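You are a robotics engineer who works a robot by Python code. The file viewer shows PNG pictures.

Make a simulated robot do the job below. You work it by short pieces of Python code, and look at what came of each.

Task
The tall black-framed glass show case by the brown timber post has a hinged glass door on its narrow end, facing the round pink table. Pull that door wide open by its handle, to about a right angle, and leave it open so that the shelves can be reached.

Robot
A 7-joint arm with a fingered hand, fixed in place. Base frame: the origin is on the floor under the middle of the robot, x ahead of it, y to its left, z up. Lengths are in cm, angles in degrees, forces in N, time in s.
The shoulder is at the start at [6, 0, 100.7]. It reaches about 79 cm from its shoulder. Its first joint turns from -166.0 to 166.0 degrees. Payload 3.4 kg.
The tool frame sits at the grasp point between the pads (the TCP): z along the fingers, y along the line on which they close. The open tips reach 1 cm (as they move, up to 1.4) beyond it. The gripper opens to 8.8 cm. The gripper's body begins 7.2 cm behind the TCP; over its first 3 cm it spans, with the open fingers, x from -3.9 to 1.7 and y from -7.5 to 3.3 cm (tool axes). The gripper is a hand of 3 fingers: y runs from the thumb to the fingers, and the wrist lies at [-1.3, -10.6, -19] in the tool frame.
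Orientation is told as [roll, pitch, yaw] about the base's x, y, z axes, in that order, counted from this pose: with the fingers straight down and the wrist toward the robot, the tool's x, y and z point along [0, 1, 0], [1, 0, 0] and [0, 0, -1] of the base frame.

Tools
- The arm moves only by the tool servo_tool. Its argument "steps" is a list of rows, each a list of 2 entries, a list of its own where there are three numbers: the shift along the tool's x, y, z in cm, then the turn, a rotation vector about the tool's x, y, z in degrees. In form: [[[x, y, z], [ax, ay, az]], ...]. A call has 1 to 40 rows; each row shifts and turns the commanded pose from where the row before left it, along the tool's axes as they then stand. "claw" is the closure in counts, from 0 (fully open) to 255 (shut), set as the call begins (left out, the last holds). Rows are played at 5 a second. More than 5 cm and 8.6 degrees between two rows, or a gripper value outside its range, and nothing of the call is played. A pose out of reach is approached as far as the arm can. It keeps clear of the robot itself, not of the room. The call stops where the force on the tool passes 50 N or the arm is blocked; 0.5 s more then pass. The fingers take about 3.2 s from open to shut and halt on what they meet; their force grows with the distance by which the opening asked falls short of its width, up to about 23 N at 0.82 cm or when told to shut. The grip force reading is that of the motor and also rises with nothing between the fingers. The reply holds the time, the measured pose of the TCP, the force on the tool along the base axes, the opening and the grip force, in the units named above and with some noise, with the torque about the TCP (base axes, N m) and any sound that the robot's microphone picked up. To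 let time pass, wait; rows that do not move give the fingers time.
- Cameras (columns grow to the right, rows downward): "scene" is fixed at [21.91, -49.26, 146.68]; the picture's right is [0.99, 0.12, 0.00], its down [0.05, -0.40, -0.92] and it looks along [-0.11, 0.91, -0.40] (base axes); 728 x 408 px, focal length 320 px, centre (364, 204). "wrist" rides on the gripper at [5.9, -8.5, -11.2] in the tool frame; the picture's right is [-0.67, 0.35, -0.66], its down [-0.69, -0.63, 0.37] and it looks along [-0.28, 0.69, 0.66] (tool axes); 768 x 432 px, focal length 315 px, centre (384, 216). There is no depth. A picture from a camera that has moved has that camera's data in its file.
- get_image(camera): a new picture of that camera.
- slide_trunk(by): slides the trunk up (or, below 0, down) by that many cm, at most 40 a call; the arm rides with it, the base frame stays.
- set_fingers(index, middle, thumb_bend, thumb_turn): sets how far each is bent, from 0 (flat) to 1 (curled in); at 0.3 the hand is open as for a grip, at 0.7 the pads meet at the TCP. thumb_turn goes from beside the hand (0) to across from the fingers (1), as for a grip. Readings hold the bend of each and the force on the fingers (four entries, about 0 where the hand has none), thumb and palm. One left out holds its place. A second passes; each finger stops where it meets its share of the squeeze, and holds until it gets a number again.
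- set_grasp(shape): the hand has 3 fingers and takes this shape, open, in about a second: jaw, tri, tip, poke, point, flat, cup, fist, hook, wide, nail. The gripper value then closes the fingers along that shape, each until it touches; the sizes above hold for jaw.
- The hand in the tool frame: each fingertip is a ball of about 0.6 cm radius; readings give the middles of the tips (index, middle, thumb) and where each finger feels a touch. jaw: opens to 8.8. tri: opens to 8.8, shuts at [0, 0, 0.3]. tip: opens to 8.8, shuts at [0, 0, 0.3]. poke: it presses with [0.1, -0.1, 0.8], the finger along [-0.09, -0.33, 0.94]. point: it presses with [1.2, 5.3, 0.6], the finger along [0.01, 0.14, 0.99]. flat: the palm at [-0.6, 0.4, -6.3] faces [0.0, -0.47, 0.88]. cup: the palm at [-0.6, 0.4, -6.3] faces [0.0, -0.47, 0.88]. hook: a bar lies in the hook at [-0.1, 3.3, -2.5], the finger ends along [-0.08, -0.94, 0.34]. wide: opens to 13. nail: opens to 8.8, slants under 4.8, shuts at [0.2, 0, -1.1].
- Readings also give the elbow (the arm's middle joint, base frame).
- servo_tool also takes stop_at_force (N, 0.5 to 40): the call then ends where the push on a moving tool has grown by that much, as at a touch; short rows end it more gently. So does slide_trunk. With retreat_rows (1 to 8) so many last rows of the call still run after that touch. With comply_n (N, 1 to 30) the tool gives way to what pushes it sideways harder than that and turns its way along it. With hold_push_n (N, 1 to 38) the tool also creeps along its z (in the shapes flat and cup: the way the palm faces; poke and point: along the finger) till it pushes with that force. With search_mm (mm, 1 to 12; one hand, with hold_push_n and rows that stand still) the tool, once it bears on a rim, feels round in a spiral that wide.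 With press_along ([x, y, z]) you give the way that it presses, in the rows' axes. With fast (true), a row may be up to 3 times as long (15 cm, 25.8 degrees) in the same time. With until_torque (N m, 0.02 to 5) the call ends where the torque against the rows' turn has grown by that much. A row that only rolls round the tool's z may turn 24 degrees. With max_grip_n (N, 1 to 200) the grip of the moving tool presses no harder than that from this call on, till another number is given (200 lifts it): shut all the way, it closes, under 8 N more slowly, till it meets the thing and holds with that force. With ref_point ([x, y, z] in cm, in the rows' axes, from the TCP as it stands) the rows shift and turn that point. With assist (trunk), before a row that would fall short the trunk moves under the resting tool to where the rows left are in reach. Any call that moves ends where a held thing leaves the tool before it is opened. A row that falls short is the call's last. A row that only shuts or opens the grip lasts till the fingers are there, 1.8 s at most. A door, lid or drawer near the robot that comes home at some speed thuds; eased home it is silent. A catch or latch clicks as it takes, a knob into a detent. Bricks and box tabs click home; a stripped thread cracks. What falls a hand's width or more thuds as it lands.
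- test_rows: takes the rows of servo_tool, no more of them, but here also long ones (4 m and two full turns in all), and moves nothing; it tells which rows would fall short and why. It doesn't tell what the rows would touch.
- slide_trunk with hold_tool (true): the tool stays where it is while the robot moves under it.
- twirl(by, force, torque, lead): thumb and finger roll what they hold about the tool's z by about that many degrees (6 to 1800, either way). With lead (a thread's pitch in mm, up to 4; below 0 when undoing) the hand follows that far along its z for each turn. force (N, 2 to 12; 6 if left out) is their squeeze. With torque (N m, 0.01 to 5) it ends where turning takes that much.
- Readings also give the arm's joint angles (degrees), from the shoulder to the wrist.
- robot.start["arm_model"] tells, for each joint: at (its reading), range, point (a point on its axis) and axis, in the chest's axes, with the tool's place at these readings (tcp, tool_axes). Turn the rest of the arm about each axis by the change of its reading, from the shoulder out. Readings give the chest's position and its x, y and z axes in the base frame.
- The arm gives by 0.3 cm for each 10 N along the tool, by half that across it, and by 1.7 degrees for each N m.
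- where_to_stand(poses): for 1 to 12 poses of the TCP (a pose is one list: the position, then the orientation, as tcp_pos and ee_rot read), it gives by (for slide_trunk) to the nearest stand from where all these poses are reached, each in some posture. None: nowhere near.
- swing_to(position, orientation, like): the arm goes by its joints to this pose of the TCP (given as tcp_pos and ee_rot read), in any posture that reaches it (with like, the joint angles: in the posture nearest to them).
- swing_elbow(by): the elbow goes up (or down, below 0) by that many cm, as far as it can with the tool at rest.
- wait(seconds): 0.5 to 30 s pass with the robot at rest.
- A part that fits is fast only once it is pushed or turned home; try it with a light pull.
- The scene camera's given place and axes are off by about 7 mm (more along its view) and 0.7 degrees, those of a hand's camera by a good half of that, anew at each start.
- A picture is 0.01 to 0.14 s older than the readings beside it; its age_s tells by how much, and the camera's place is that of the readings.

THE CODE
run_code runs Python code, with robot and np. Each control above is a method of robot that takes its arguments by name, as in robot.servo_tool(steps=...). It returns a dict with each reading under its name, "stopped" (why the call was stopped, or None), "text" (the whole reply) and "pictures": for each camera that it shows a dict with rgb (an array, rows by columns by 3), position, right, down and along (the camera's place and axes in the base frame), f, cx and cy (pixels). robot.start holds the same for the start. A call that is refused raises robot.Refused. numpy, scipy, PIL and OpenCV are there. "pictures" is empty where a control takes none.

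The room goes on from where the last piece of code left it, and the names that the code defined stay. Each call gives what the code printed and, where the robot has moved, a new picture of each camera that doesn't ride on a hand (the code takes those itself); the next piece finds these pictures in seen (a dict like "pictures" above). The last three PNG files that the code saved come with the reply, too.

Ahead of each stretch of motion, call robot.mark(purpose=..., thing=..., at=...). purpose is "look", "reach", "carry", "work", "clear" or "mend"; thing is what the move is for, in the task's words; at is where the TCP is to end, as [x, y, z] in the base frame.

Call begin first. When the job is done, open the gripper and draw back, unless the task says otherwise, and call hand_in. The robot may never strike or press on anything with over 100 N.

Request:
begin()

```text
The code runs in /workdir/runs/start0.
t: 0.0
tcp_pos: [37.55, 12.14, 110.01]
ee_rot: [0.1, -0.1, -0.1]
ft_force: [0.3, 0.5, 0.1]
moment: [-0.05, -0.01, 0.0]
grip_width: 8.77
finger_force: 0.1
shape: jaw
bend: [0.3, 0.3, 0.3, 0.97]
finger forces: [0.0, 0.0, 0.0, 0.1, 0.0, 0.0]
fingertips: [[0.52, 4.91, 0.18], [-0.87, 4.95, 0.3], [0.02, -5.04, 0.12]]
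joint angles: [-5.9, -25.1, 15.0, 114.6, -7.9, 55.1, 24.0]
elbow: [-2.06, 0.06, 125.76]
trunk travel left (down, up): [-48.0, 11.0]
chest position: [-0.15, 0.03, 100.64]
chest axes: [[1.0, 0.0004, 0.0008], [-0.0004, 1.0, -0.0007], [-0.0008, 0.0007, 1.0]]
at 0 s; pictures: scene
```

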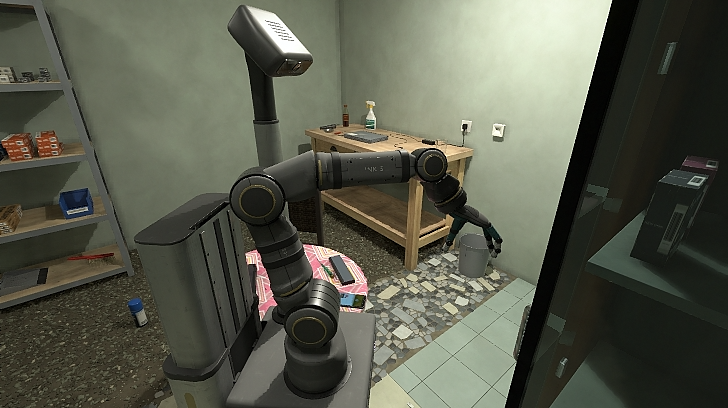

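```python
from PIL import Image
import json
print({k:v for k,v in robot.start.items() if k not in('pictures','text')})
s=robot.get_image(camera='scene'); w=robot.get_image(camera='wrist')
print(s['text']); print(w['text'])
S0=s['pictures']['scene']; W0=w['pictures']['wrist']
for P in (S0,W0): print({k:v for k,v in P.items() if k!='rgb'})
Image.fromarray(S0['rgb']).resize((1456,816),Image.LANCZOS).save('s0.png')
Image.fromarray(W0['rgb']).resize((1536,864),Image.LANCZOS).save('w0.png')
```

```text
{'stopped': None, 't': 0.0, 'tcp_pos': [37.55, 12.14, 110.01], 'ee_rot': [0.1, -0.1, -0.1], 'ft_force': [0.3, 0.5, 0.1], 'moment': [-0.05, -0.01, 0.0], 'grip_width': 8.77, 'finger_force': 0.1, 'shape': 'jaw', 'bend': [0.3, 0.3, 0.3, 0.97], 'finger forces': [0.0, 0.0, 0.0, 0.1, 0.0, 0.0], 'fingertips': [[0.52, 4.91, 0.18], [-0.87, 4.95, 0.3], [0.02, -5.04, 0.12]], 'joint angles': [-5.9, -25.1, 15.0, 114.6, -7.9, 55.1, 24.0], 'elbow': [-2.06, 0.06, 125.76], 'trunk travel left (down, up)': [-48.0, 11.0], 'chest position': [-0.15, 0.03, 100.64], 'chest axes': [[1.0, 0.0004, 0.0008], [-0.0004, 1.0, -0.0007], [-0.0008, 0.0007, 1.0]], 'arm_model': {'at': [-5.91, -25.07, 15.04, 114.59, -7.89, 55.14, 24.05], 'range': [[-164.0, 164.0], [-84.0, 118.0], [-147.0, 147.0], [2.0, 147.0], [-164.0, 164.0], [-115.0, 115.0], [-172.0, 172.0]], 'point': [[6.06, -0.06, -15.32], [6.08, -0.07, 0.03], [2.79, -0.41, 7.11], [-1.99, -0.03, 25.02], [7.27, 3.66, 28.37], [27.17, 10.73, 28.26], [31.38, 10.73, 22.67]], 'axis': [[-0.0008, 0.0007, -1.0], [-0.1029, 0.9947, 0.0008], [-0.4208, -0.0442, 0.9061], [-0.3333, 0.9365, -0.1091], [0.9423, 0.3348, -0.0054], [-0.3259, 0.9133, -0.2444], [0.6016, 0.0009, -0.7988]], 'slides': [False, False, False, False, False, False, False], 'tcp': [37.76, 12.02, 9.28], 'tool_axes':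 [[-0.0004, 1.0, 0.0008], [1.0, 0.0004, -0.0002], [-0.0002, 0.0008, -1.0]]}}
taken
taken
{'position': array([ 21.91, -49.26, 146.68]), 'right': array([0.9928, 0.1197, 0.    ]), 'down': array([ 0.0483, -0.4004, -0.9151]), 'along': array([-0.1095,  0.9085, -0.4033]), 'f': 320.1, 'cx': 364.0, 'cy': 204.0, 'age_s': 0.091}
{'position': array([ 29.06,  18.02, 121.21]), 'right': array([ 0.3478, -0.6695,  0.6565]), 'down': array([-0.6288, -0.6859, -0.3663]), 'along': array([ 0.6955, -0.2854, -0.6594]), 'f': 314.9, 'cx': 384.0, 'cy': 216.0, 'age_s': 0.048}
at 0 s; pictures: s0.png, w0.png
```

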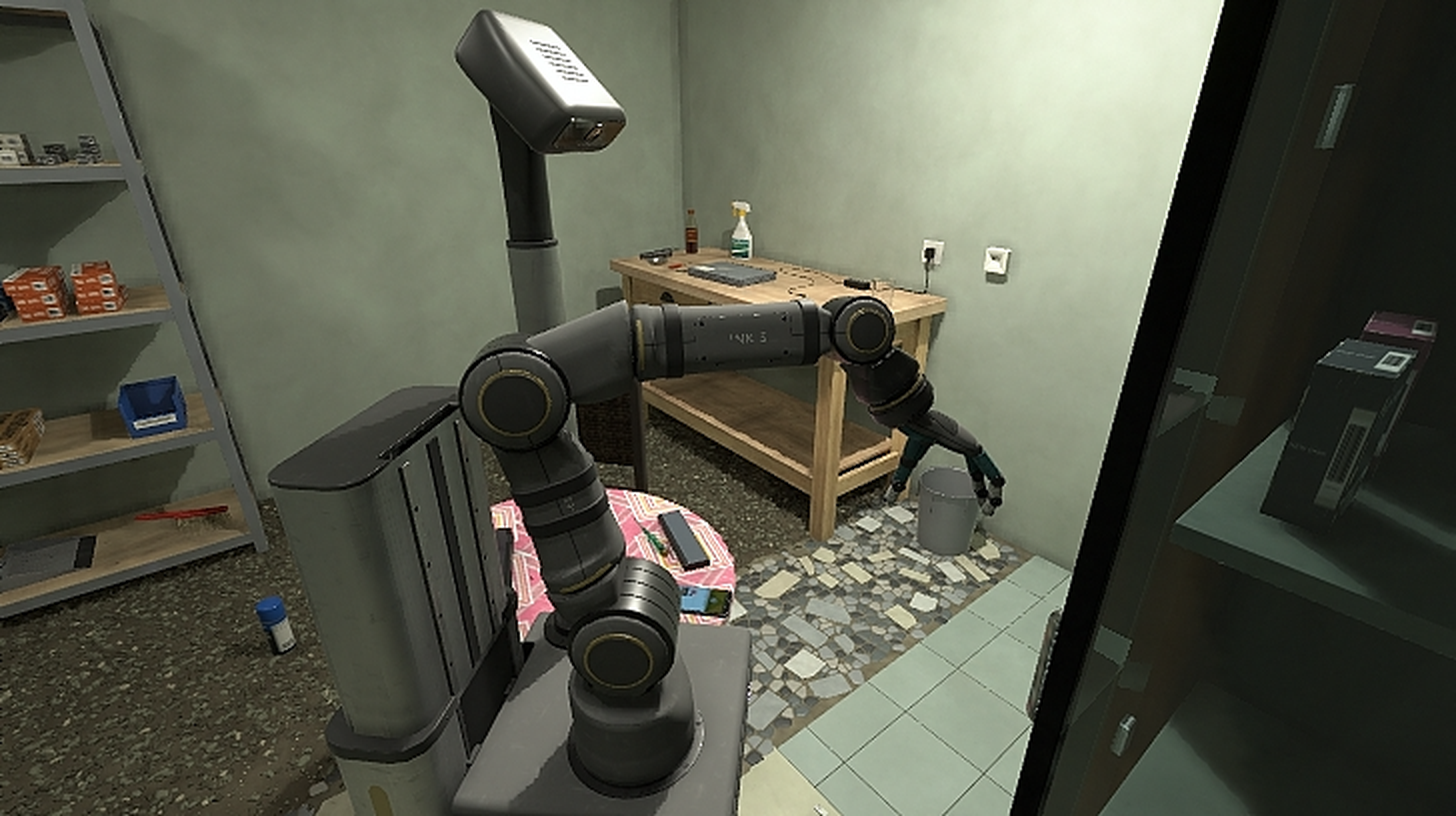

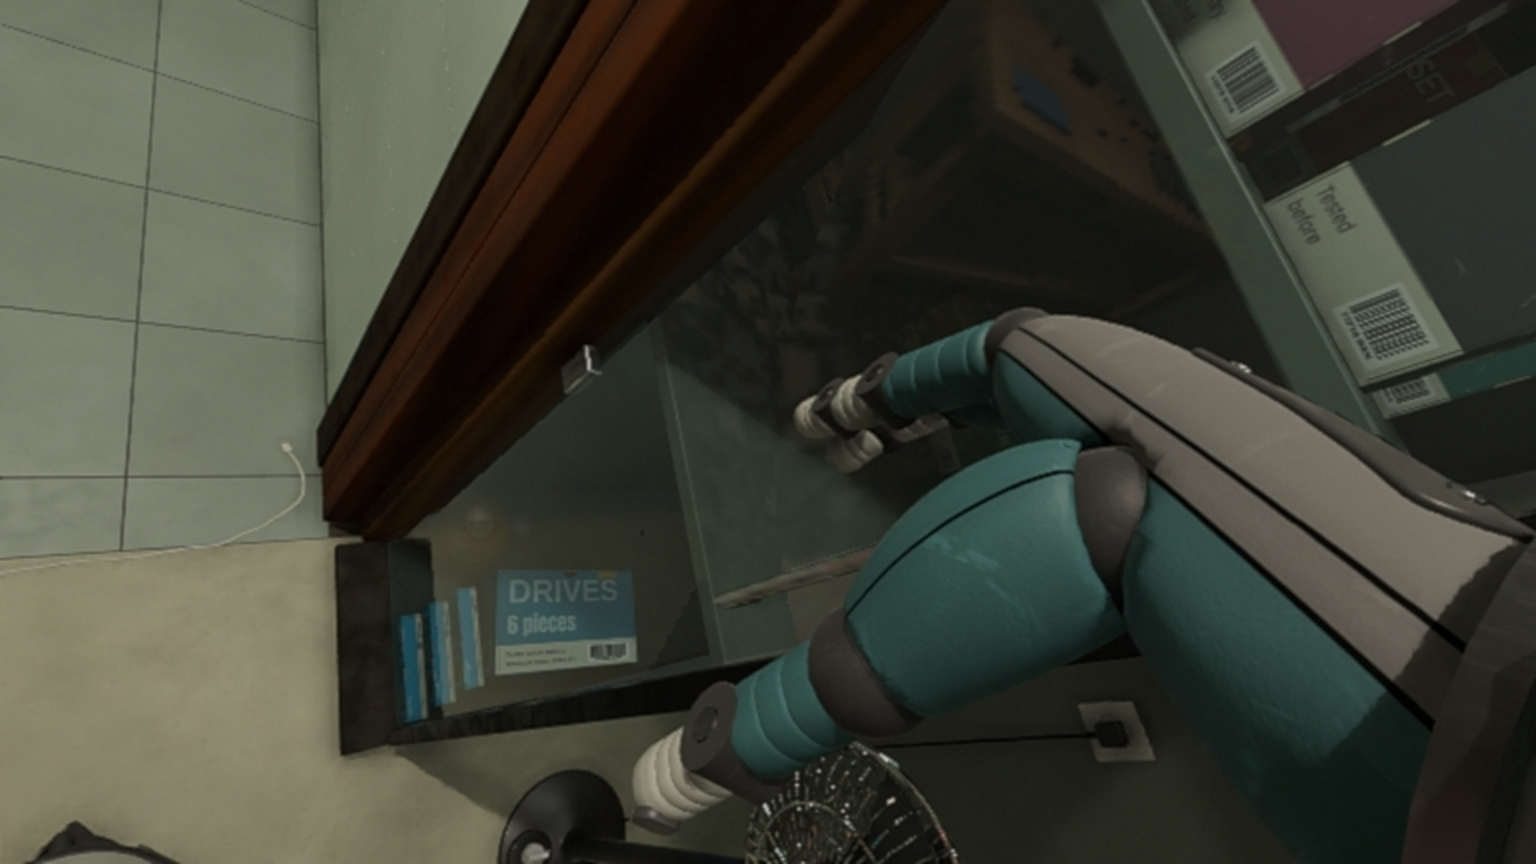

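```python
import cv2
from scipy.spatial.transform import Rotation as Rot
def ray(P,u,v):
    d=np.array(P['along'])+np.array(P['right'])*(u-P['cx'])/P['f']+np.array(P['down'])*(v-P['cy'])/P['f']
    return d/np.linalg.norm(d)
def proj(P,X):
    d=np.array(X,float)-P['position']
    z=d@P['along']
    return np.array([P['cx']+P['f']*(d@P['right'])/z,P['cy']+P['f']*(d@P['down'])/z])
def onz(P,u,v,z=0):
    d=ray(P,u,v); return P['position']+d*(z-P['position'][2])/d[2]
def tri(obs):
    A=np.zeros((3,3));b=np.zeros(3)
    for P,u,v in obs:
        d=ray(P,u,v);M=np.eye(3)-np.outer(d,d);A+=M;b+=M@P['position']
    X=np.linalg.solve(A,b)
    return X,[np.round(proj(P,X)-[u,v],1) for P,u,v in obs]
def gam(im,g=0.55): return (255*(im/255.)**g).astype(np.uint8)
def virt(P,yaw,pitch,f=500,W=1200,H=1200,g=0.6):
    y,p=np.radians([yaw,pitch])
    al=np.array([np.cos(y)*np.cos(p),np.sin(y)*np.cos(p),np.sin(p)])
    r=np.array([np.sin(y),-np.cos(y),0]);dn=np.cross(al,r)
    uu,vv=np.meshgrid(np.arange(W),np.arange(H))
    D=al+r*((uu-W/2)/f)[...,None]+dn*((vv-H/2)/f)[...,None]
    z=D@P['along'];z=np.where(z>0.01,z,np.nan)
    mu=P['cx']+P['f']*(D@P['right'])/z;mv=P['cy']+P['f']*(D@P['down'])/z
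    im=cv2.remap(gam(P['rgb'],g),np.nan_to_num(mu,nan=-9).astype(np.float32),np.nan_to_num(mv,nan=-9).astype(np.float32),cv2.INTER_CUBIC)
    return dict(rgb=im,position=P['position'],right=r,down=dn,along=al,f=f,cx=W/2,cy=H/2)
def crop(P,u0,v0,u1,v1,k,name,g=0.6):
    im=Image.fromarray(gam(P['rgb'],g)).crop((u0,v0,u1,v1)).resize(((u1-u0)*k,(v1-v0)*k),Image.BICUBIC); im.save(name)
V=virt(W0,-22,-35,f=450,W=1000,H=1300);Image.fromarray(V['rgb']).save('v0.png')
crop(S0,480,0,728,408,3,'sc.png',0.5)
for n,(u,v) in dict(a=(168,272),b=(171,377),post=(163,260),wall=(160,100)).items(): print(n,onz(W0,u,v))
```

```text
a [64.66512744 23.36988947  0.        ]
b [42.0903613   0.81342501  0.        ]
post [66.68072335 27.19086126  0.        ]
wall [ 1.12159711e+02  7.22404517e+01 -1.42108547e-14]
at 0 s; pictures: v0.png, sc.png
```

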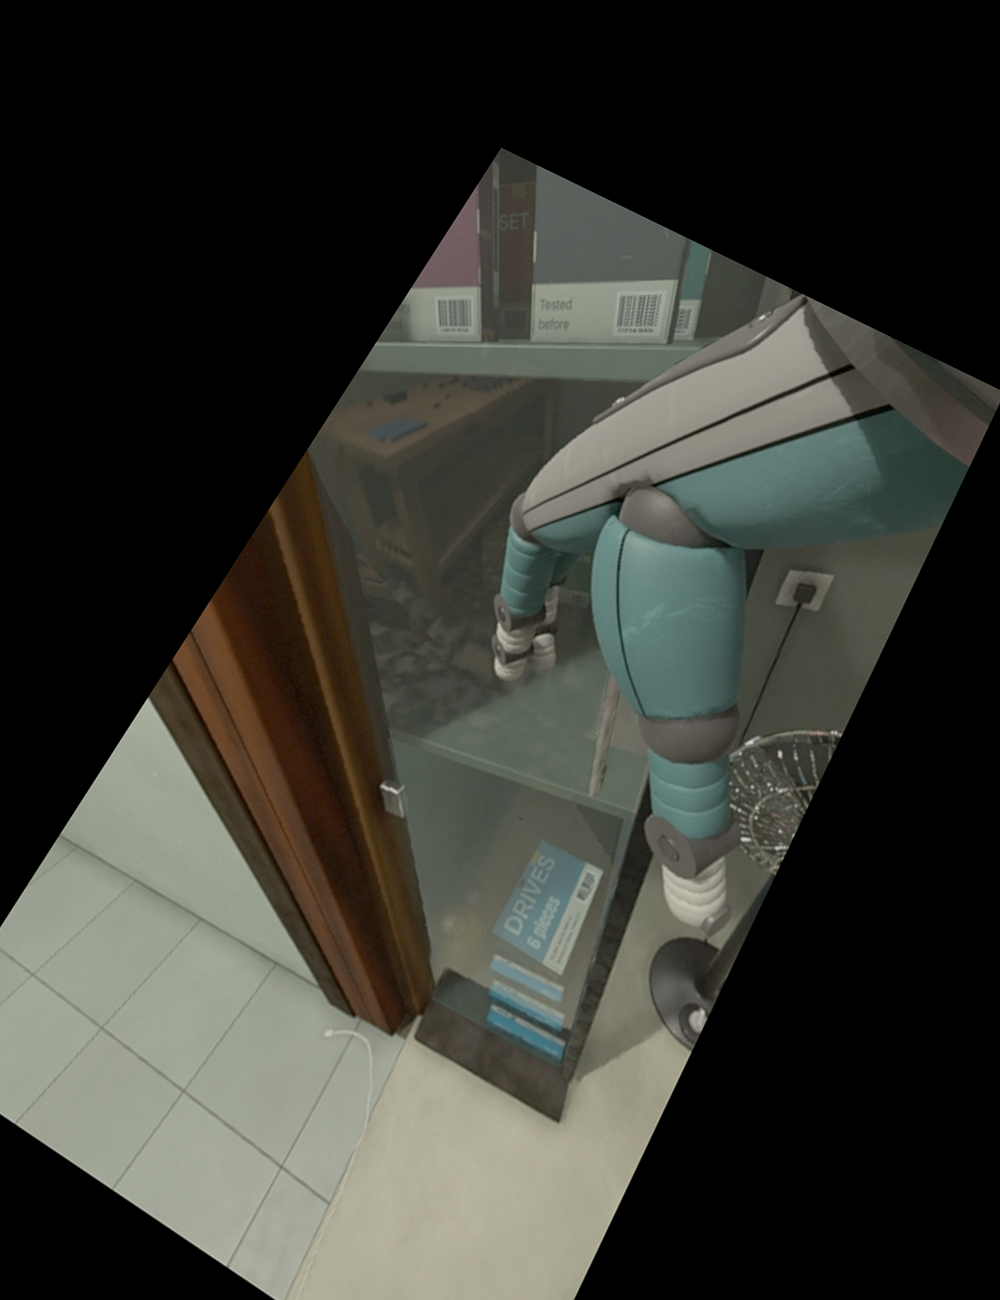

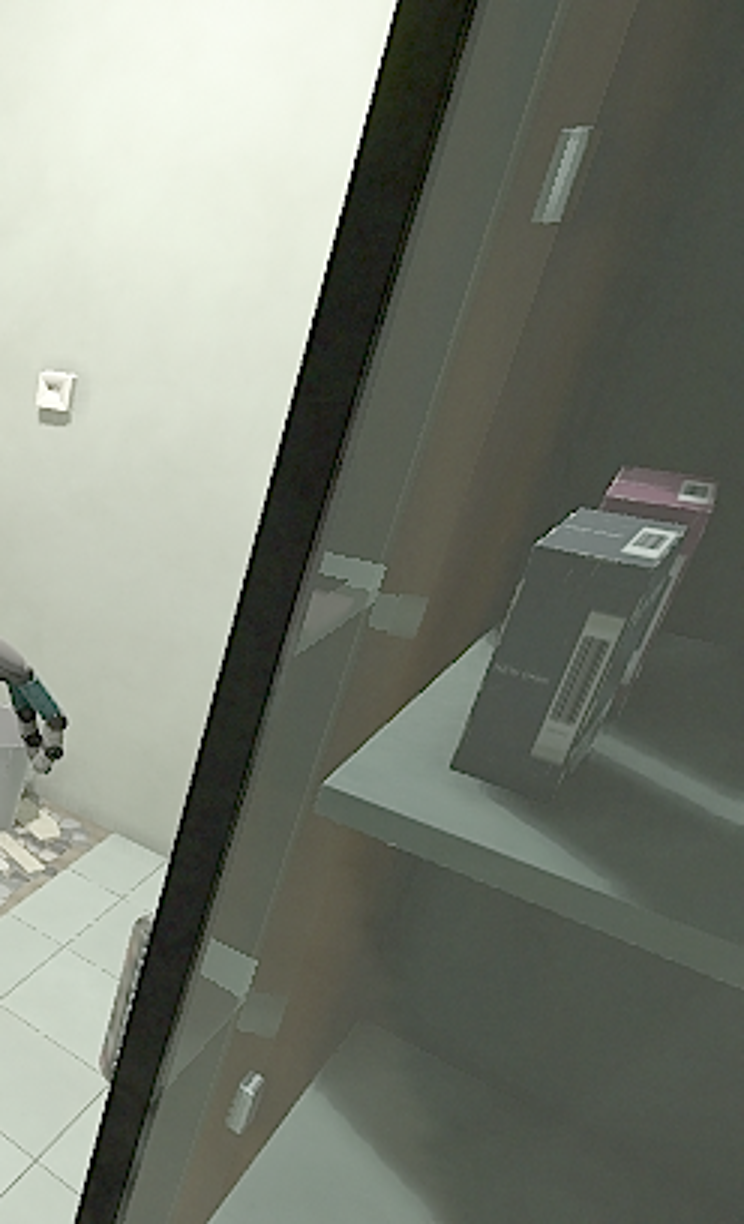

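```python
crop(W0,340,250,460,350,10,'wh.png',0.6)
crop(S0,495,290,585,390,10,'sh.png',0.6)
crop(W0,260,155,320,215,12,'wg.png',0.6)
print('hinge',tri([(W0,291,184),(S0,561.7,367.7)]))
print('hbot',tri([(W0,358,301),(S0,515,358)]))
```

```text
hinge (array([67.19053197, 16.87778833, 73.00079672]), [array([-1.6,  2.3]), array([ 1.8, -1. ])])
hbot (array([47.61577245,  2.33517507, 90.45725254]), [array([-1. ,  1.6]), array([ 1. , -0.4])])
at 0 s; pictures: wh.png, sh.png, wg.png
```

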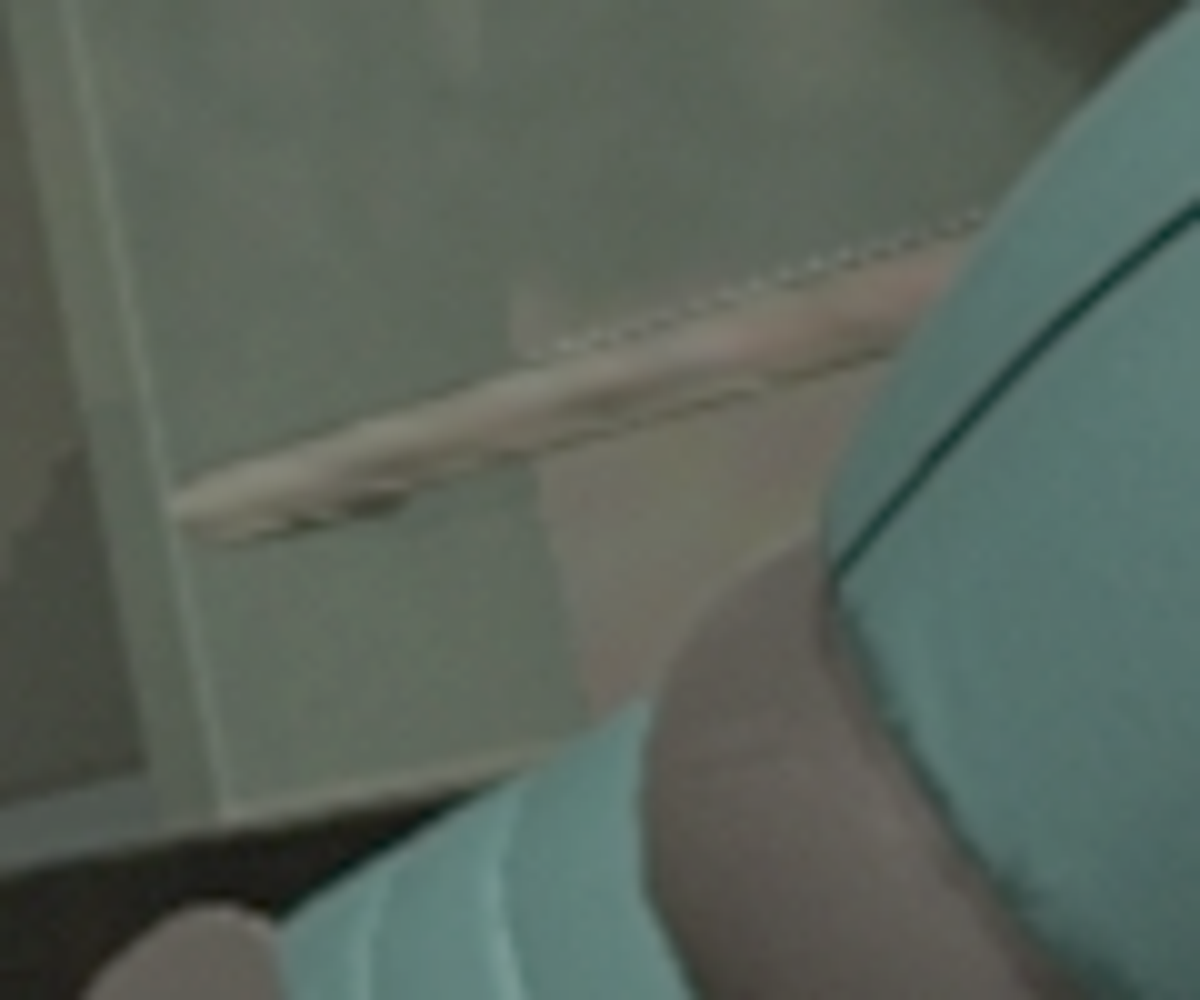

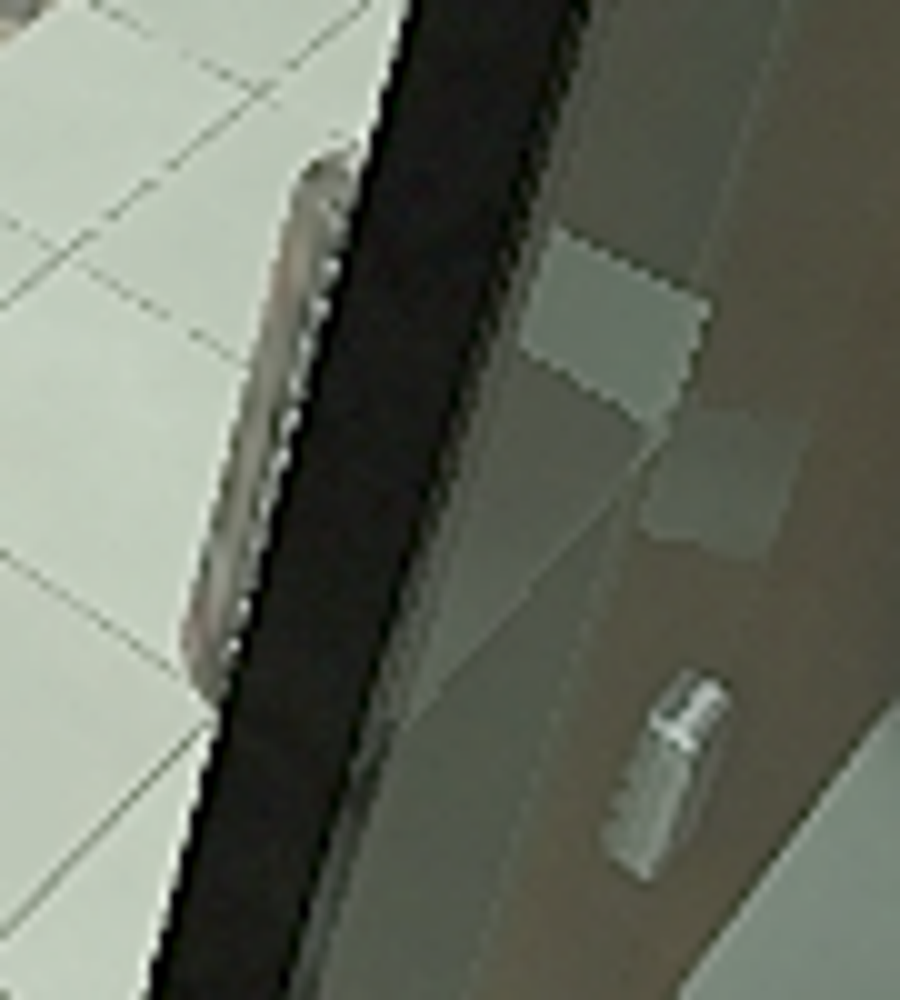

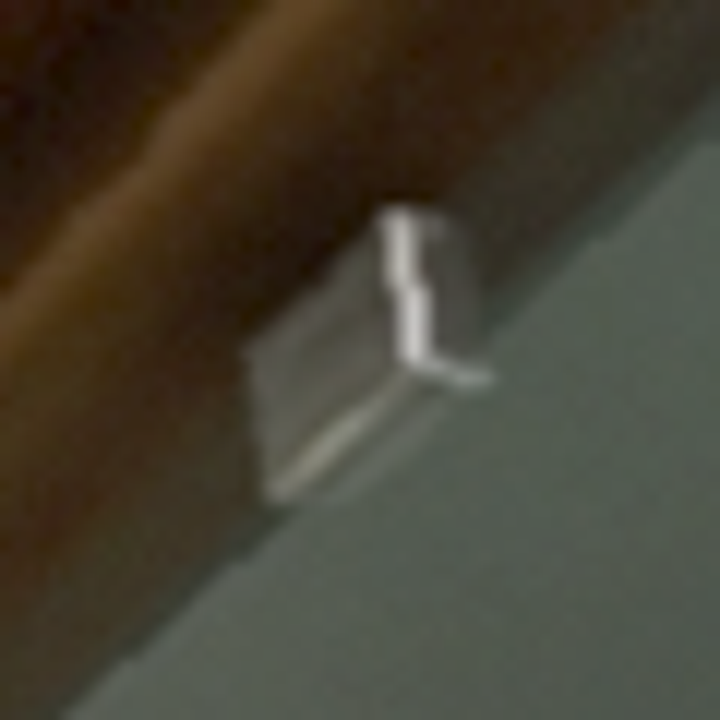

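```python
AM=robot.start['arm_model']
def fk(q,chest=np.array([-0.15,0.03,100.64])):
    T=np.eye(4);pts=[]
    for i in range(7):
        a=np.array(AM['axis'][i]);p=np.array(AM['point'][i])
        pts.append((T@np.r_[p,1])[:3]+chest)
        R=Rot.from_rotvec(a/np.linalg.norm(a)*np.radians(q[i]-AM['at'][i])).as_matrix()
        M=np.eye(4);M[:3,:3]=R;M[:3,3]=p-R@p;T=T@M
    return (T@np.r_[AM['tcp'],1])[:3]+chest,T[:3,:3]@np.array(AM['tool_axes']).T,np.array(pts)
for e in (2,8,14,20,30,40,130,140,147):
    q=list(AM['at']);q[3]=e;p=fk(q)[2];print(e,round(np.linalg.norm(p[5]-p[1]),1))
R0=np.array([[0,1,0],[1,0,0],[0,0,-1.]]).T
def R_of(e): return Rot.from_euler('xyz',e,degrees=True).as_matrix()@R0
def e_of(R): return Rot.from_matrix(R@R0.T).as_euler('xyz',degrees=True)
def Rh(psi,th=0):
    p,t=np.radians([psi,th]);z=np.array([np.cos(p)*np.cos(t),np.sin(p)*np.cos(t),-np.sin(t)]);y=np.array([-np.sin(p),np.cos(p),0]);return np.c_[np.cross(y,z),y,z]
# vertical lines: azimuths
def az(P,u,v):
    d=ray(P,u,v);return np.degrees(np.arctan2(d[1],d[0]))
def x2(P1,a1,P2,a2):
    d1=np.array([np.cos(np.radians(a1)),np.sin(np.radians(a1))]);d2=np.array([np.cos(np.radians(a2)),np.sin(np.radians(a2))])
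    t=np.linalg.solve(np.c_[d1,-d2],(P2['position']-P1['position'])[:2]);return P1['position'][:2]+t[0]*d1
V=virt(S0,58,0,f=900,W=700,H=2400,g=0.5);Image.fromarray(V['rgb'][1000:2300]).save('vs.png')
V=virt(W0,-30,0,f=400,W=900,H=3600,g=0.5);Image.fromarray(V['rgb'][1700:]).save('vw.png')
print('handle az',az(S0,527,310),az(S0,516.5,353),az(W0,400,288.5),az(W0,430,279.5))
print('frame az',az(S0,536,290),az(S0,510,389),az(S0,553.5,290),az(W0,362,332),az(W0,300,361))
```

```text
2 57.2
8 57.4
14 57.5
20 57.4
30 56.9
40 56.0
130 30.7
140 26.4
147 23.3
handle az 63.785852517287665 63.647611765135345 -40.02290518876517 -40.091236891737196
frame az 63.206685783375065 63.097998455082646 60.60055377295133 -48.18029746283626 -53.46097350860954
at 0 s; pictures: vs.png, vw.png
```

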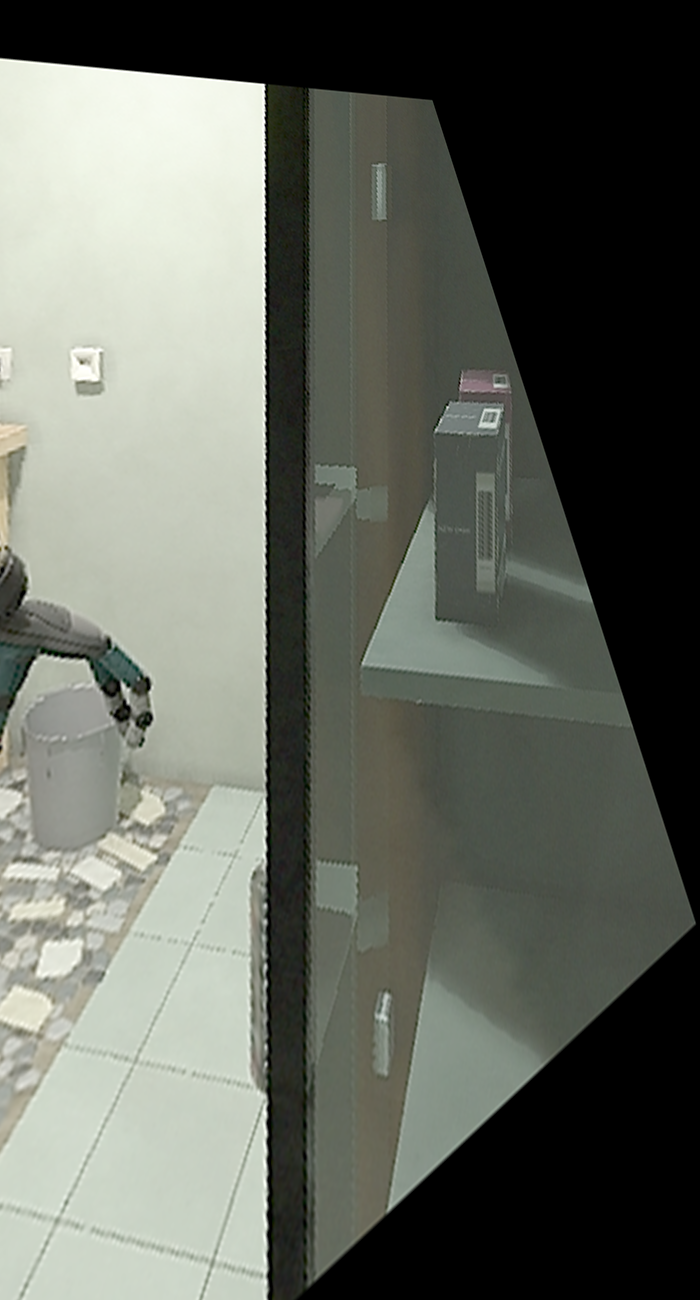

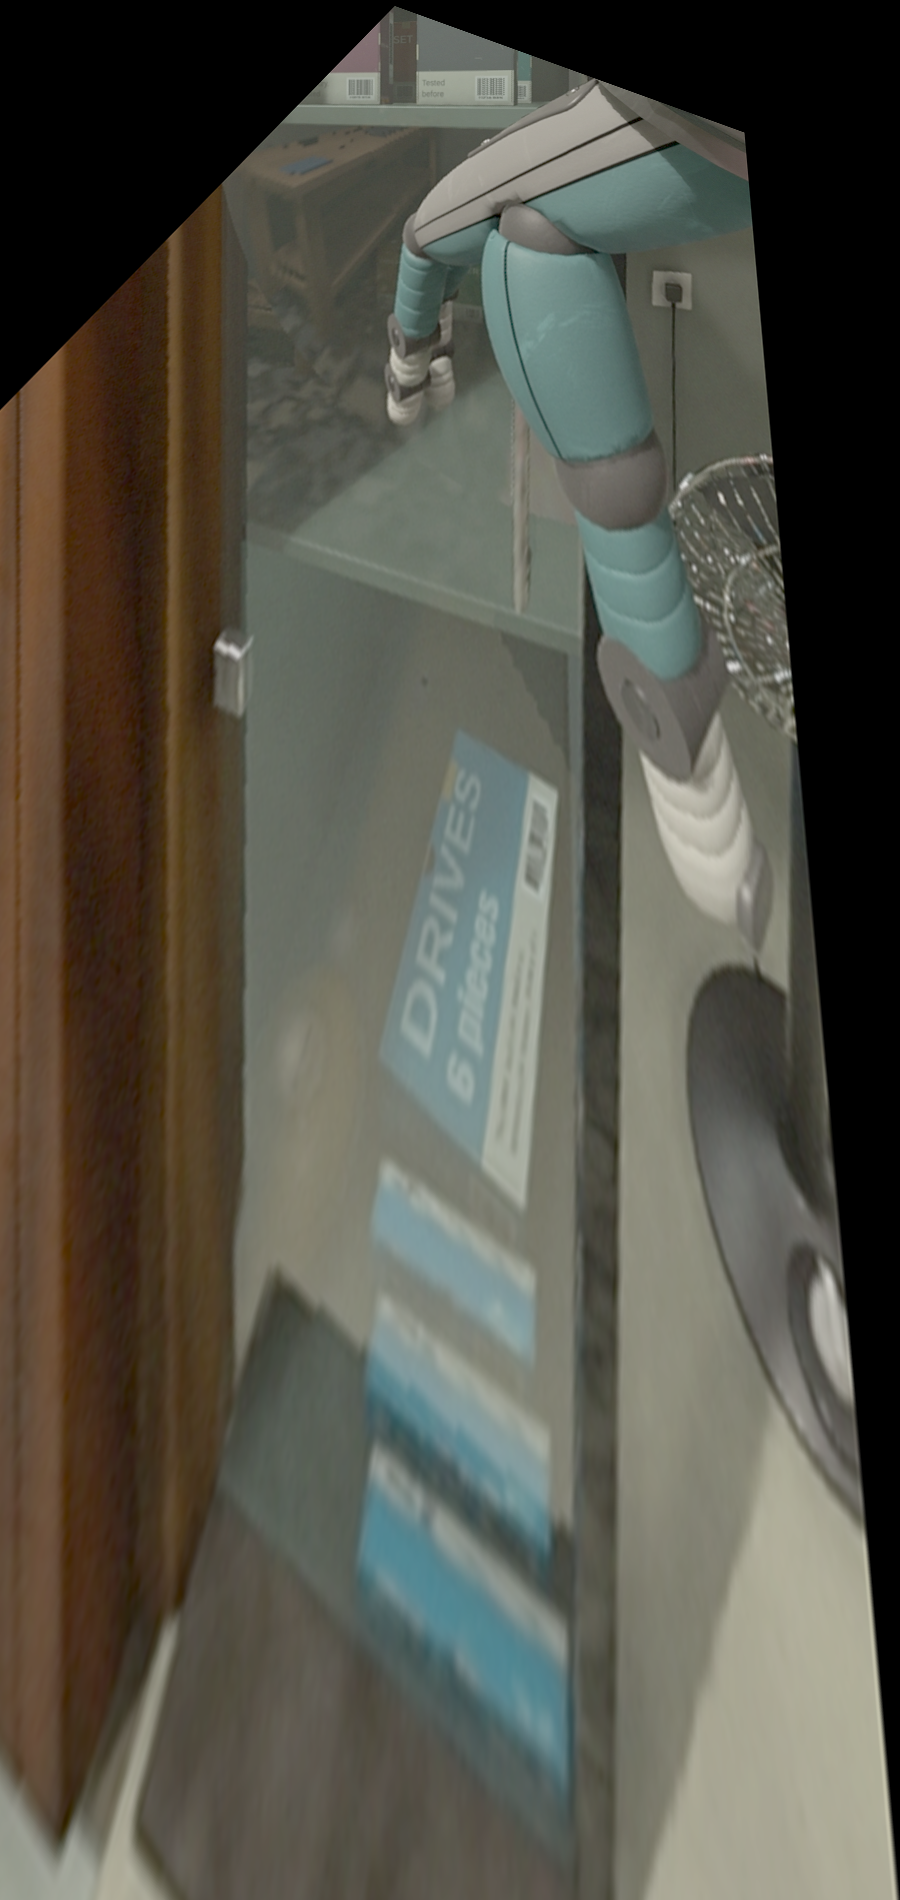

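```python
def onxy(P,u,v,xy):
    d=ray(P,u,v);t=((np.array(xy)-P['position'][:2])@d[:2])/(d[:2]@d[:2]);return P['position']+t*d
H=x2(S0,63.7,W0,-40.05);print(H,onxy(S0,527.7,305.3,H),onxy(S0,515.3,359.5,H),onxy(W0,357,301.5,H), 'frame',x2(S0,61.9,W0,-50.8))
def rows_between(poses,ms=4.0,ma=8.0):
    rows=[]
    for (p0,Ra),(p1,Rb) in zip(poses[:-1],poses[1:]):
        rv=Rot.from_matrix(Ra.T@Rb).as_rotvec()
        n=max(1,int(np.ceil(max(np.linalg.norm(p1-p0)/ms,np.degrees(np.linalg.norm(rv))/ma))))
        for i in range(n):
            Ri=Ra@Rot.from_rotvec(rv*i/n).as_matrix()
            rows.append([(Ri.T@(p1-p0)/n).tolist(),np.degrees(rv/n).tolist()])
    return rows
def Rz(a): return Rot.from_euler('z',a,degrees=True).as_matrix()
hg=np.array([68,18.3,0.]);nrm=np.array([-1,1,0])/2**.5
p0=np.array(robot.start['tcp_pos']);Rs=R_of(robot.start['ee_rot'])
for dz in (12,15,18):
    G=np.r_[H,97+dz]
    poses=[(p0,Rs),(G+9*nrm,Rh(-45)),(G,Rh(-45))]+[(hg+Rz(-a)@(G-hg),Rh(-45-a*8/90)) for a in range(10,91,10)]
    r=robot.test_rows(steps=rows_between(poses,100,400));print(dz,r['text'])
```

```text
[47.5007438   2.51893539] [ 47.34566989   2.59500151 104.05841922] [47.62927802  2.45501184 89.77897965] [47.53414405  2.5588445  90.78452225] frame [46.44948932 -3.30162046]
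12 would fall short: row 2 (row 2: joint 4 at its end (1 is at the shoulder); short by 6.8 cm and 2.0 degrees; another posture of the arm reaches the last pose; with assist the robot looks for a place from which the rows are in reach)
fingertips at the last pose, as now bent (base frame): [[56.3, 41.6, 108.4], [56.4, 41.6, 109.8], [48.3, 35.7, 108.9]]
15 every row is in reach
fingertips at the last pose, as now bent (base frame): [[56.3, 41.6, 111.4], [56.5, 41.6, 112.8], [48.4, 35.7, 111.9]]
18 every row is in reach
fingertips at the last pose, as now bent (base frame): [[56.3, 41.6, 114.4], [56.5, 41.6, 115.8], [48.4, 35.7, 114.9]]
at 0 s; pictures: scene
```

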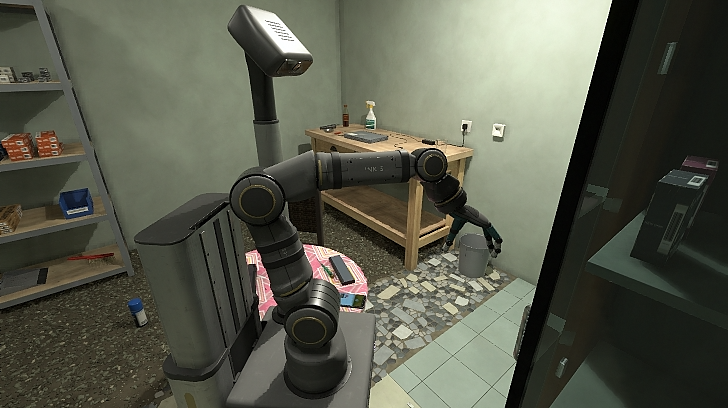

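```python
crop(S0,200,220,420,408,5,'tb.png',0.8)
pts=[(247,252),(306,244.5),(330,249),(350,259),(362,272),(368,290),(364,311)]
for z in (40,50,60,70):
    Q=np.array([onz(S0,u,v,z)[:2] for u,v in pts]);s_=np.linalg.lstsq(np.c_[2*Q,np.ones(len(Q))],(Q**2).sum(1),rcond=None)[0]
    print(z,s_[:2].round(1),np.sqrt(s_[2]+s_[:2]@s_[:2]).round(1))
print('platform corner',onz(S0,374,314,85),onz(S0,268,308,85),'base',onz(W0,40,412,10))
G=np.r_[H,97.]
pa=p0-[0,0,17];pb=G+8*nrm;Rb=Rh(-45)
rv=Rot.from_matrix(Rs.T@Rb).as_rotvec();print(np.degrees(np.linalg.norm(rv)))
hp=np.array([[0,6.2,.9],[0,-5.7,.9],[5.9,-8.5,-11.2],[-1.3,-10.6,-19]])
for t in np.linspace(0,1,7):
    R=Rs@Rot.from_rotvec(rv*t).as_matrix();p=pa+(pb-pa)*t;print(round(t,2),((p+hp@R.T-G)@nrm).round(1),(p+R@hp[3]).round(1))
print(robot.test_rows(steps=rows_between([(p0,Rs),(pb+[0,0,17],Rb),(G+[0,0,17],Rb)]))['text'])
```

```text
40 [-37.8  76.2] 46.4
50 [-32.2  64.4] 42.0
60 [-26.6  52.7] 37.7
70 [-21.   40.9] 33.3
platform corner [16.59187711 17.30767063 85.        ] [-12.56126733  16.10851063  85.        ] base [23.80515899 19.34039627 10.        ]
98.5072908785772
0.0 [ 9.4 17.9 24.  20.4] [ 26.9  10.8 112. ]
0.17 [ 8.8 16.2 25.3 23.2] [ 25.7  13.5 111.4]
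0.33 [ 8.3 14.3 25.9 25.6] [ 24.4  15.6 109.8]
0.5 [ 7.9 12.4 25.5 27.4] [ 23.1  16.8 107.4]
0.67 [ 7.7 10.6 24.3 28.3] [ 22.   17.  104.5]
0.83 [ 7.4  8.8 22.1 28.2] [ 21.2  16.1 101.4]
1.0 [ 7.1  7.1 19.2 27. ] [20.9 14.1 98.3]
every row is in reach
fingertips at the last pose, as now bent (base frame): [[51.2, 5.8, 113.5], [51.4, 5.8, 114.8], [44.2, -1.1, 114.0]]
at 0 s; pictures: scene, tb.png
```

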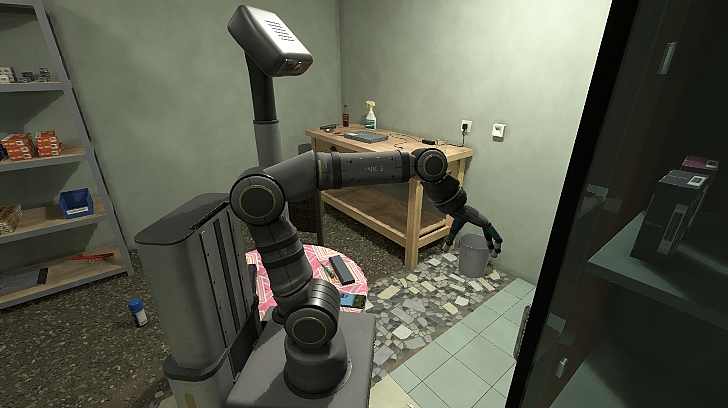

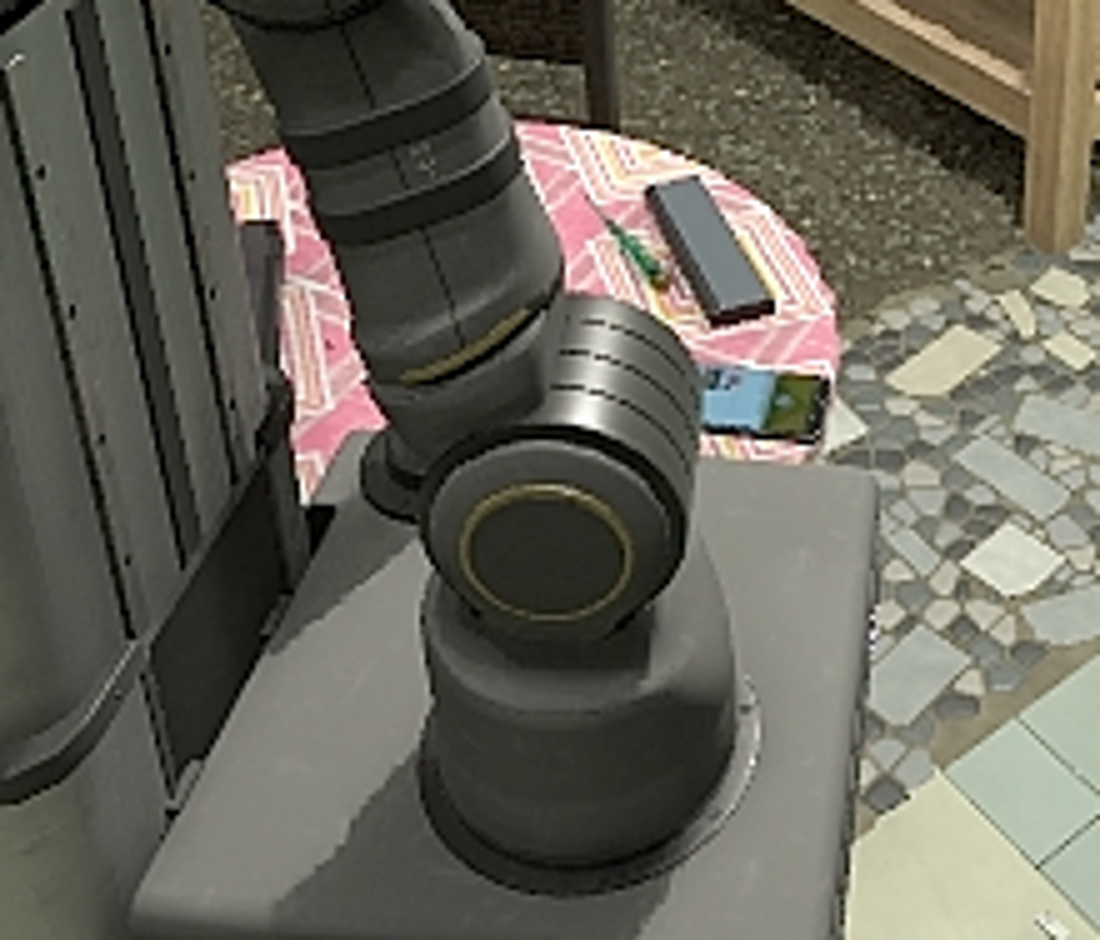

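```python
robot.mark(purpose='reach',thing='handle of the glass door',at=pb.round(1).tolist())
r=robot.slide_trunk(by=-16);print(r['text'])
W1=robot.get_image(camera='wrist')['pictures']['wrist']
def cur(r): return np.array(r['tcp_pos']),R_of(r['ee_rot'])
if not r['stopped']:
    r=robot.servo_tool(steps=rows_between([cur(r),(pb,Rb)],4,7),claw=100);print(r['text'])
    W2=robot.get_image(camera='wrist')['pictures']['wrist']
    crop(W1,0,0,768,432,2,'w1.png');crop(W2,0,0,768,432,2,'w2.png')
```

```text
t: 2.4
tcp_pos: [37.68, 12.17, 94.0]
ee_rot: [0.0, -0.1, -0.1]
ft_force: [0.2, 0.6, 0.7]
moment: [0.03, -0.02, 0.01]
grip_width: 8.77
finger_force: 0.1
shape: jaw
bend: [0.3, 0.3, 0.3, 0.97]
finger forces: [0.0, 0.0, 0.1, 0.0, 0.0, 0.1]
fingertips: [[0.52, 4.91, 0.18], [-0.87, 4.95, 0.3], [0.02, -5.04, 0.12]]
joint angles: [-5.9, -25.0, 15.1, 114.3, -7.9, 55.3, 24.1]
elbow: [-2.08, -0.07, 109.7]
trunk travel left (down, up): [-32.0, 27.0]
chest position: [-0.12, -0.06, 84.71]
chest axes: [[1.0, 0.0, 0.0007], [0.0, 1.0, -0.0007], [-0.0007, 0.0007, 1.0]]
t: 7.2
tcp_pos: [41.76, 8.17, 96.93]
ee_rot: [-90.1, 0.0, 45.2]
ft_force: [0.5, 0.2, -0.2]
moment: [0.0, -0.04, 0.02]
grip_width: 5.51
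finger_force: 0.0
shape: jaw
bend: [0.45, 0.46, 0.45, 0.99]
finger forces: [0.0, 0.0, 0.0, 0.0, 0.0, 0.1]
fingertips: [[0.52, 3.36, 0.46], [-0.9, 3.18, 0.22], [0.07, -3.28, 0.26]]
joint angles: [-12.0, -30.4, 25.3, 144.4, -107.3, 43.1, 39.6]
elbow: [-4.67, -0.68, 108.77]
joints allow a turn about the tool's z of: [10.0, -210.0]
trunk travel left (down, up): [-32.0, 27.0]
chest position: [0.0, 0.15, 84.74]
chest axes: [[1.0, 0.0, 0.0009], [0.0, 1.0, -0.0007], [-0.0009, 0.0007, 1.0]]
at 7 s; pictures: scene, w1.png, w2.png
```

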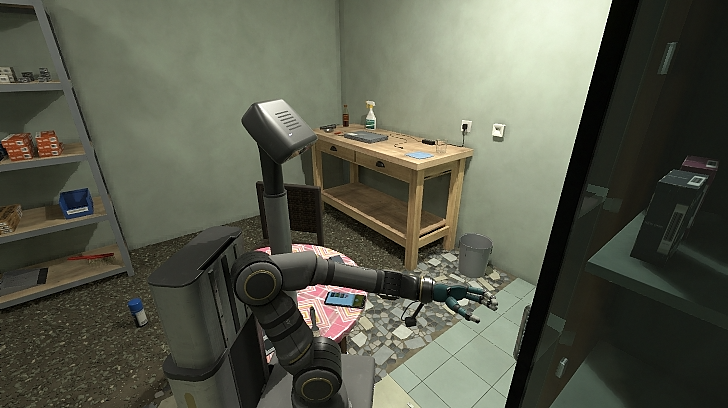

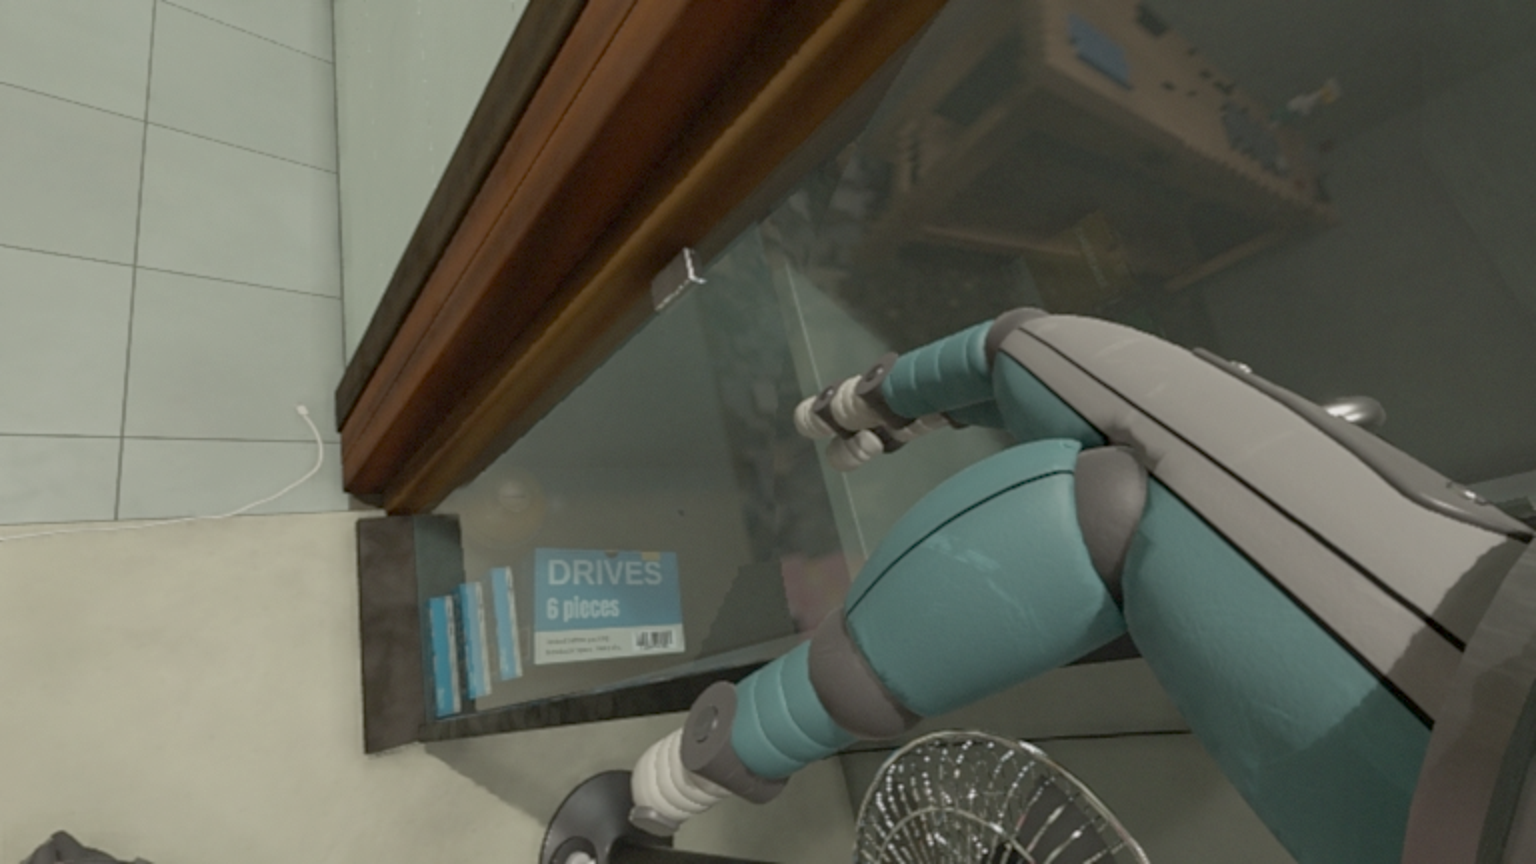

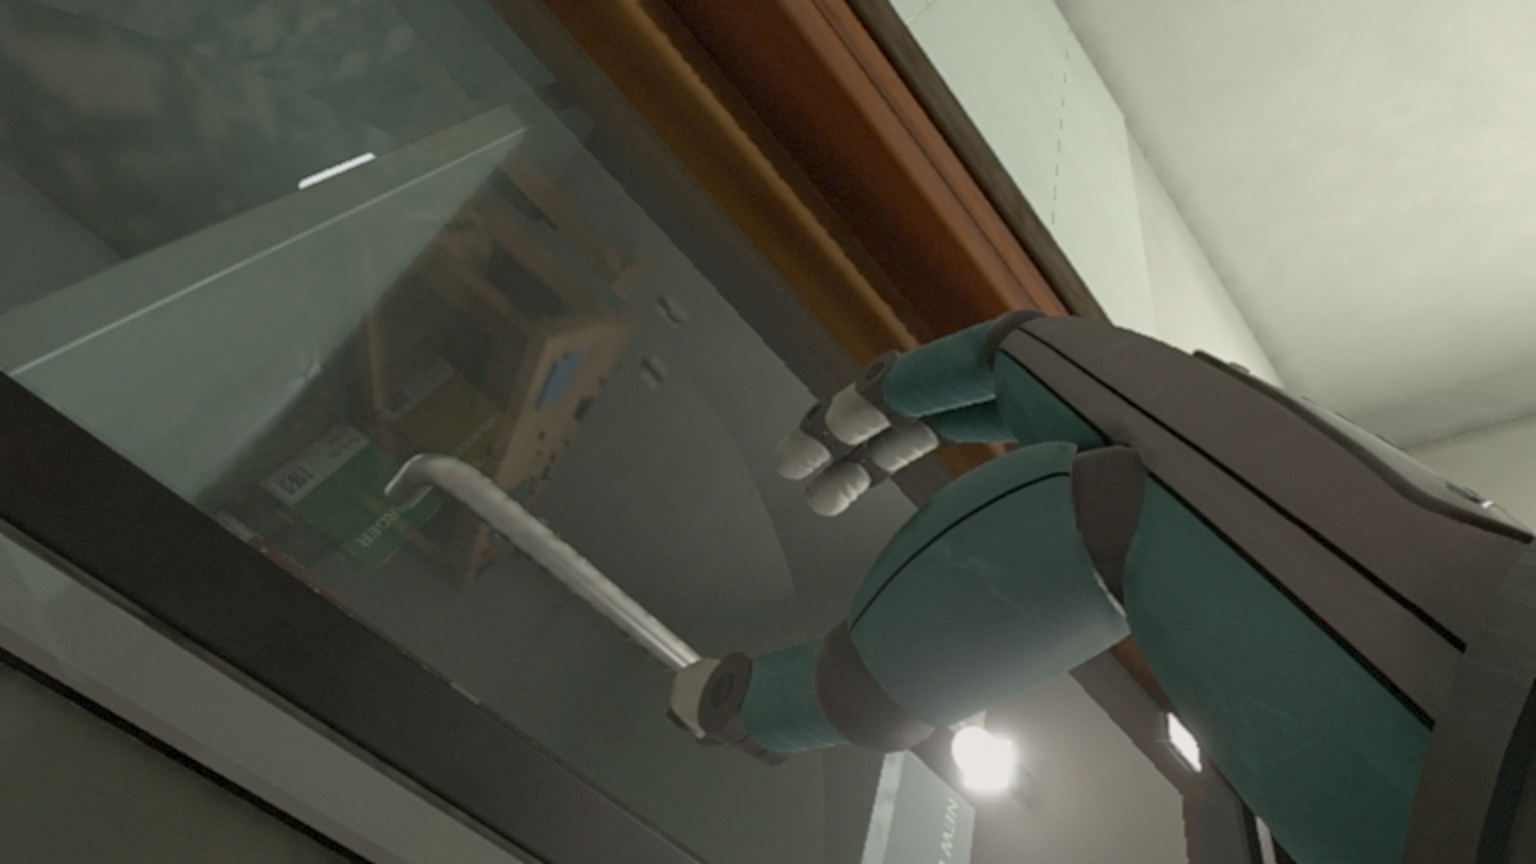

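```python
V2=virt(W2,-15,0,f=700,W=1500,H=1400,g=0.5);Image.fromarray(V2['rgb'][:1100]).save('v2.png')
crop(W2,180,210,290,300,10,'h2.png',0.5)
V1=virt(W1,-28,0,f=700,W=1100,H=3000,g=0.5);Image.fromarray(V1['rgb'][1400:2700]).save('v1.png')
print(W2['position'],W1['position'])
```

```text
[27.88  9.89 91.12] [ 29.07  18.08 105.25]
at 7 s; pictures: v2.png, h2.png, v1.png
```

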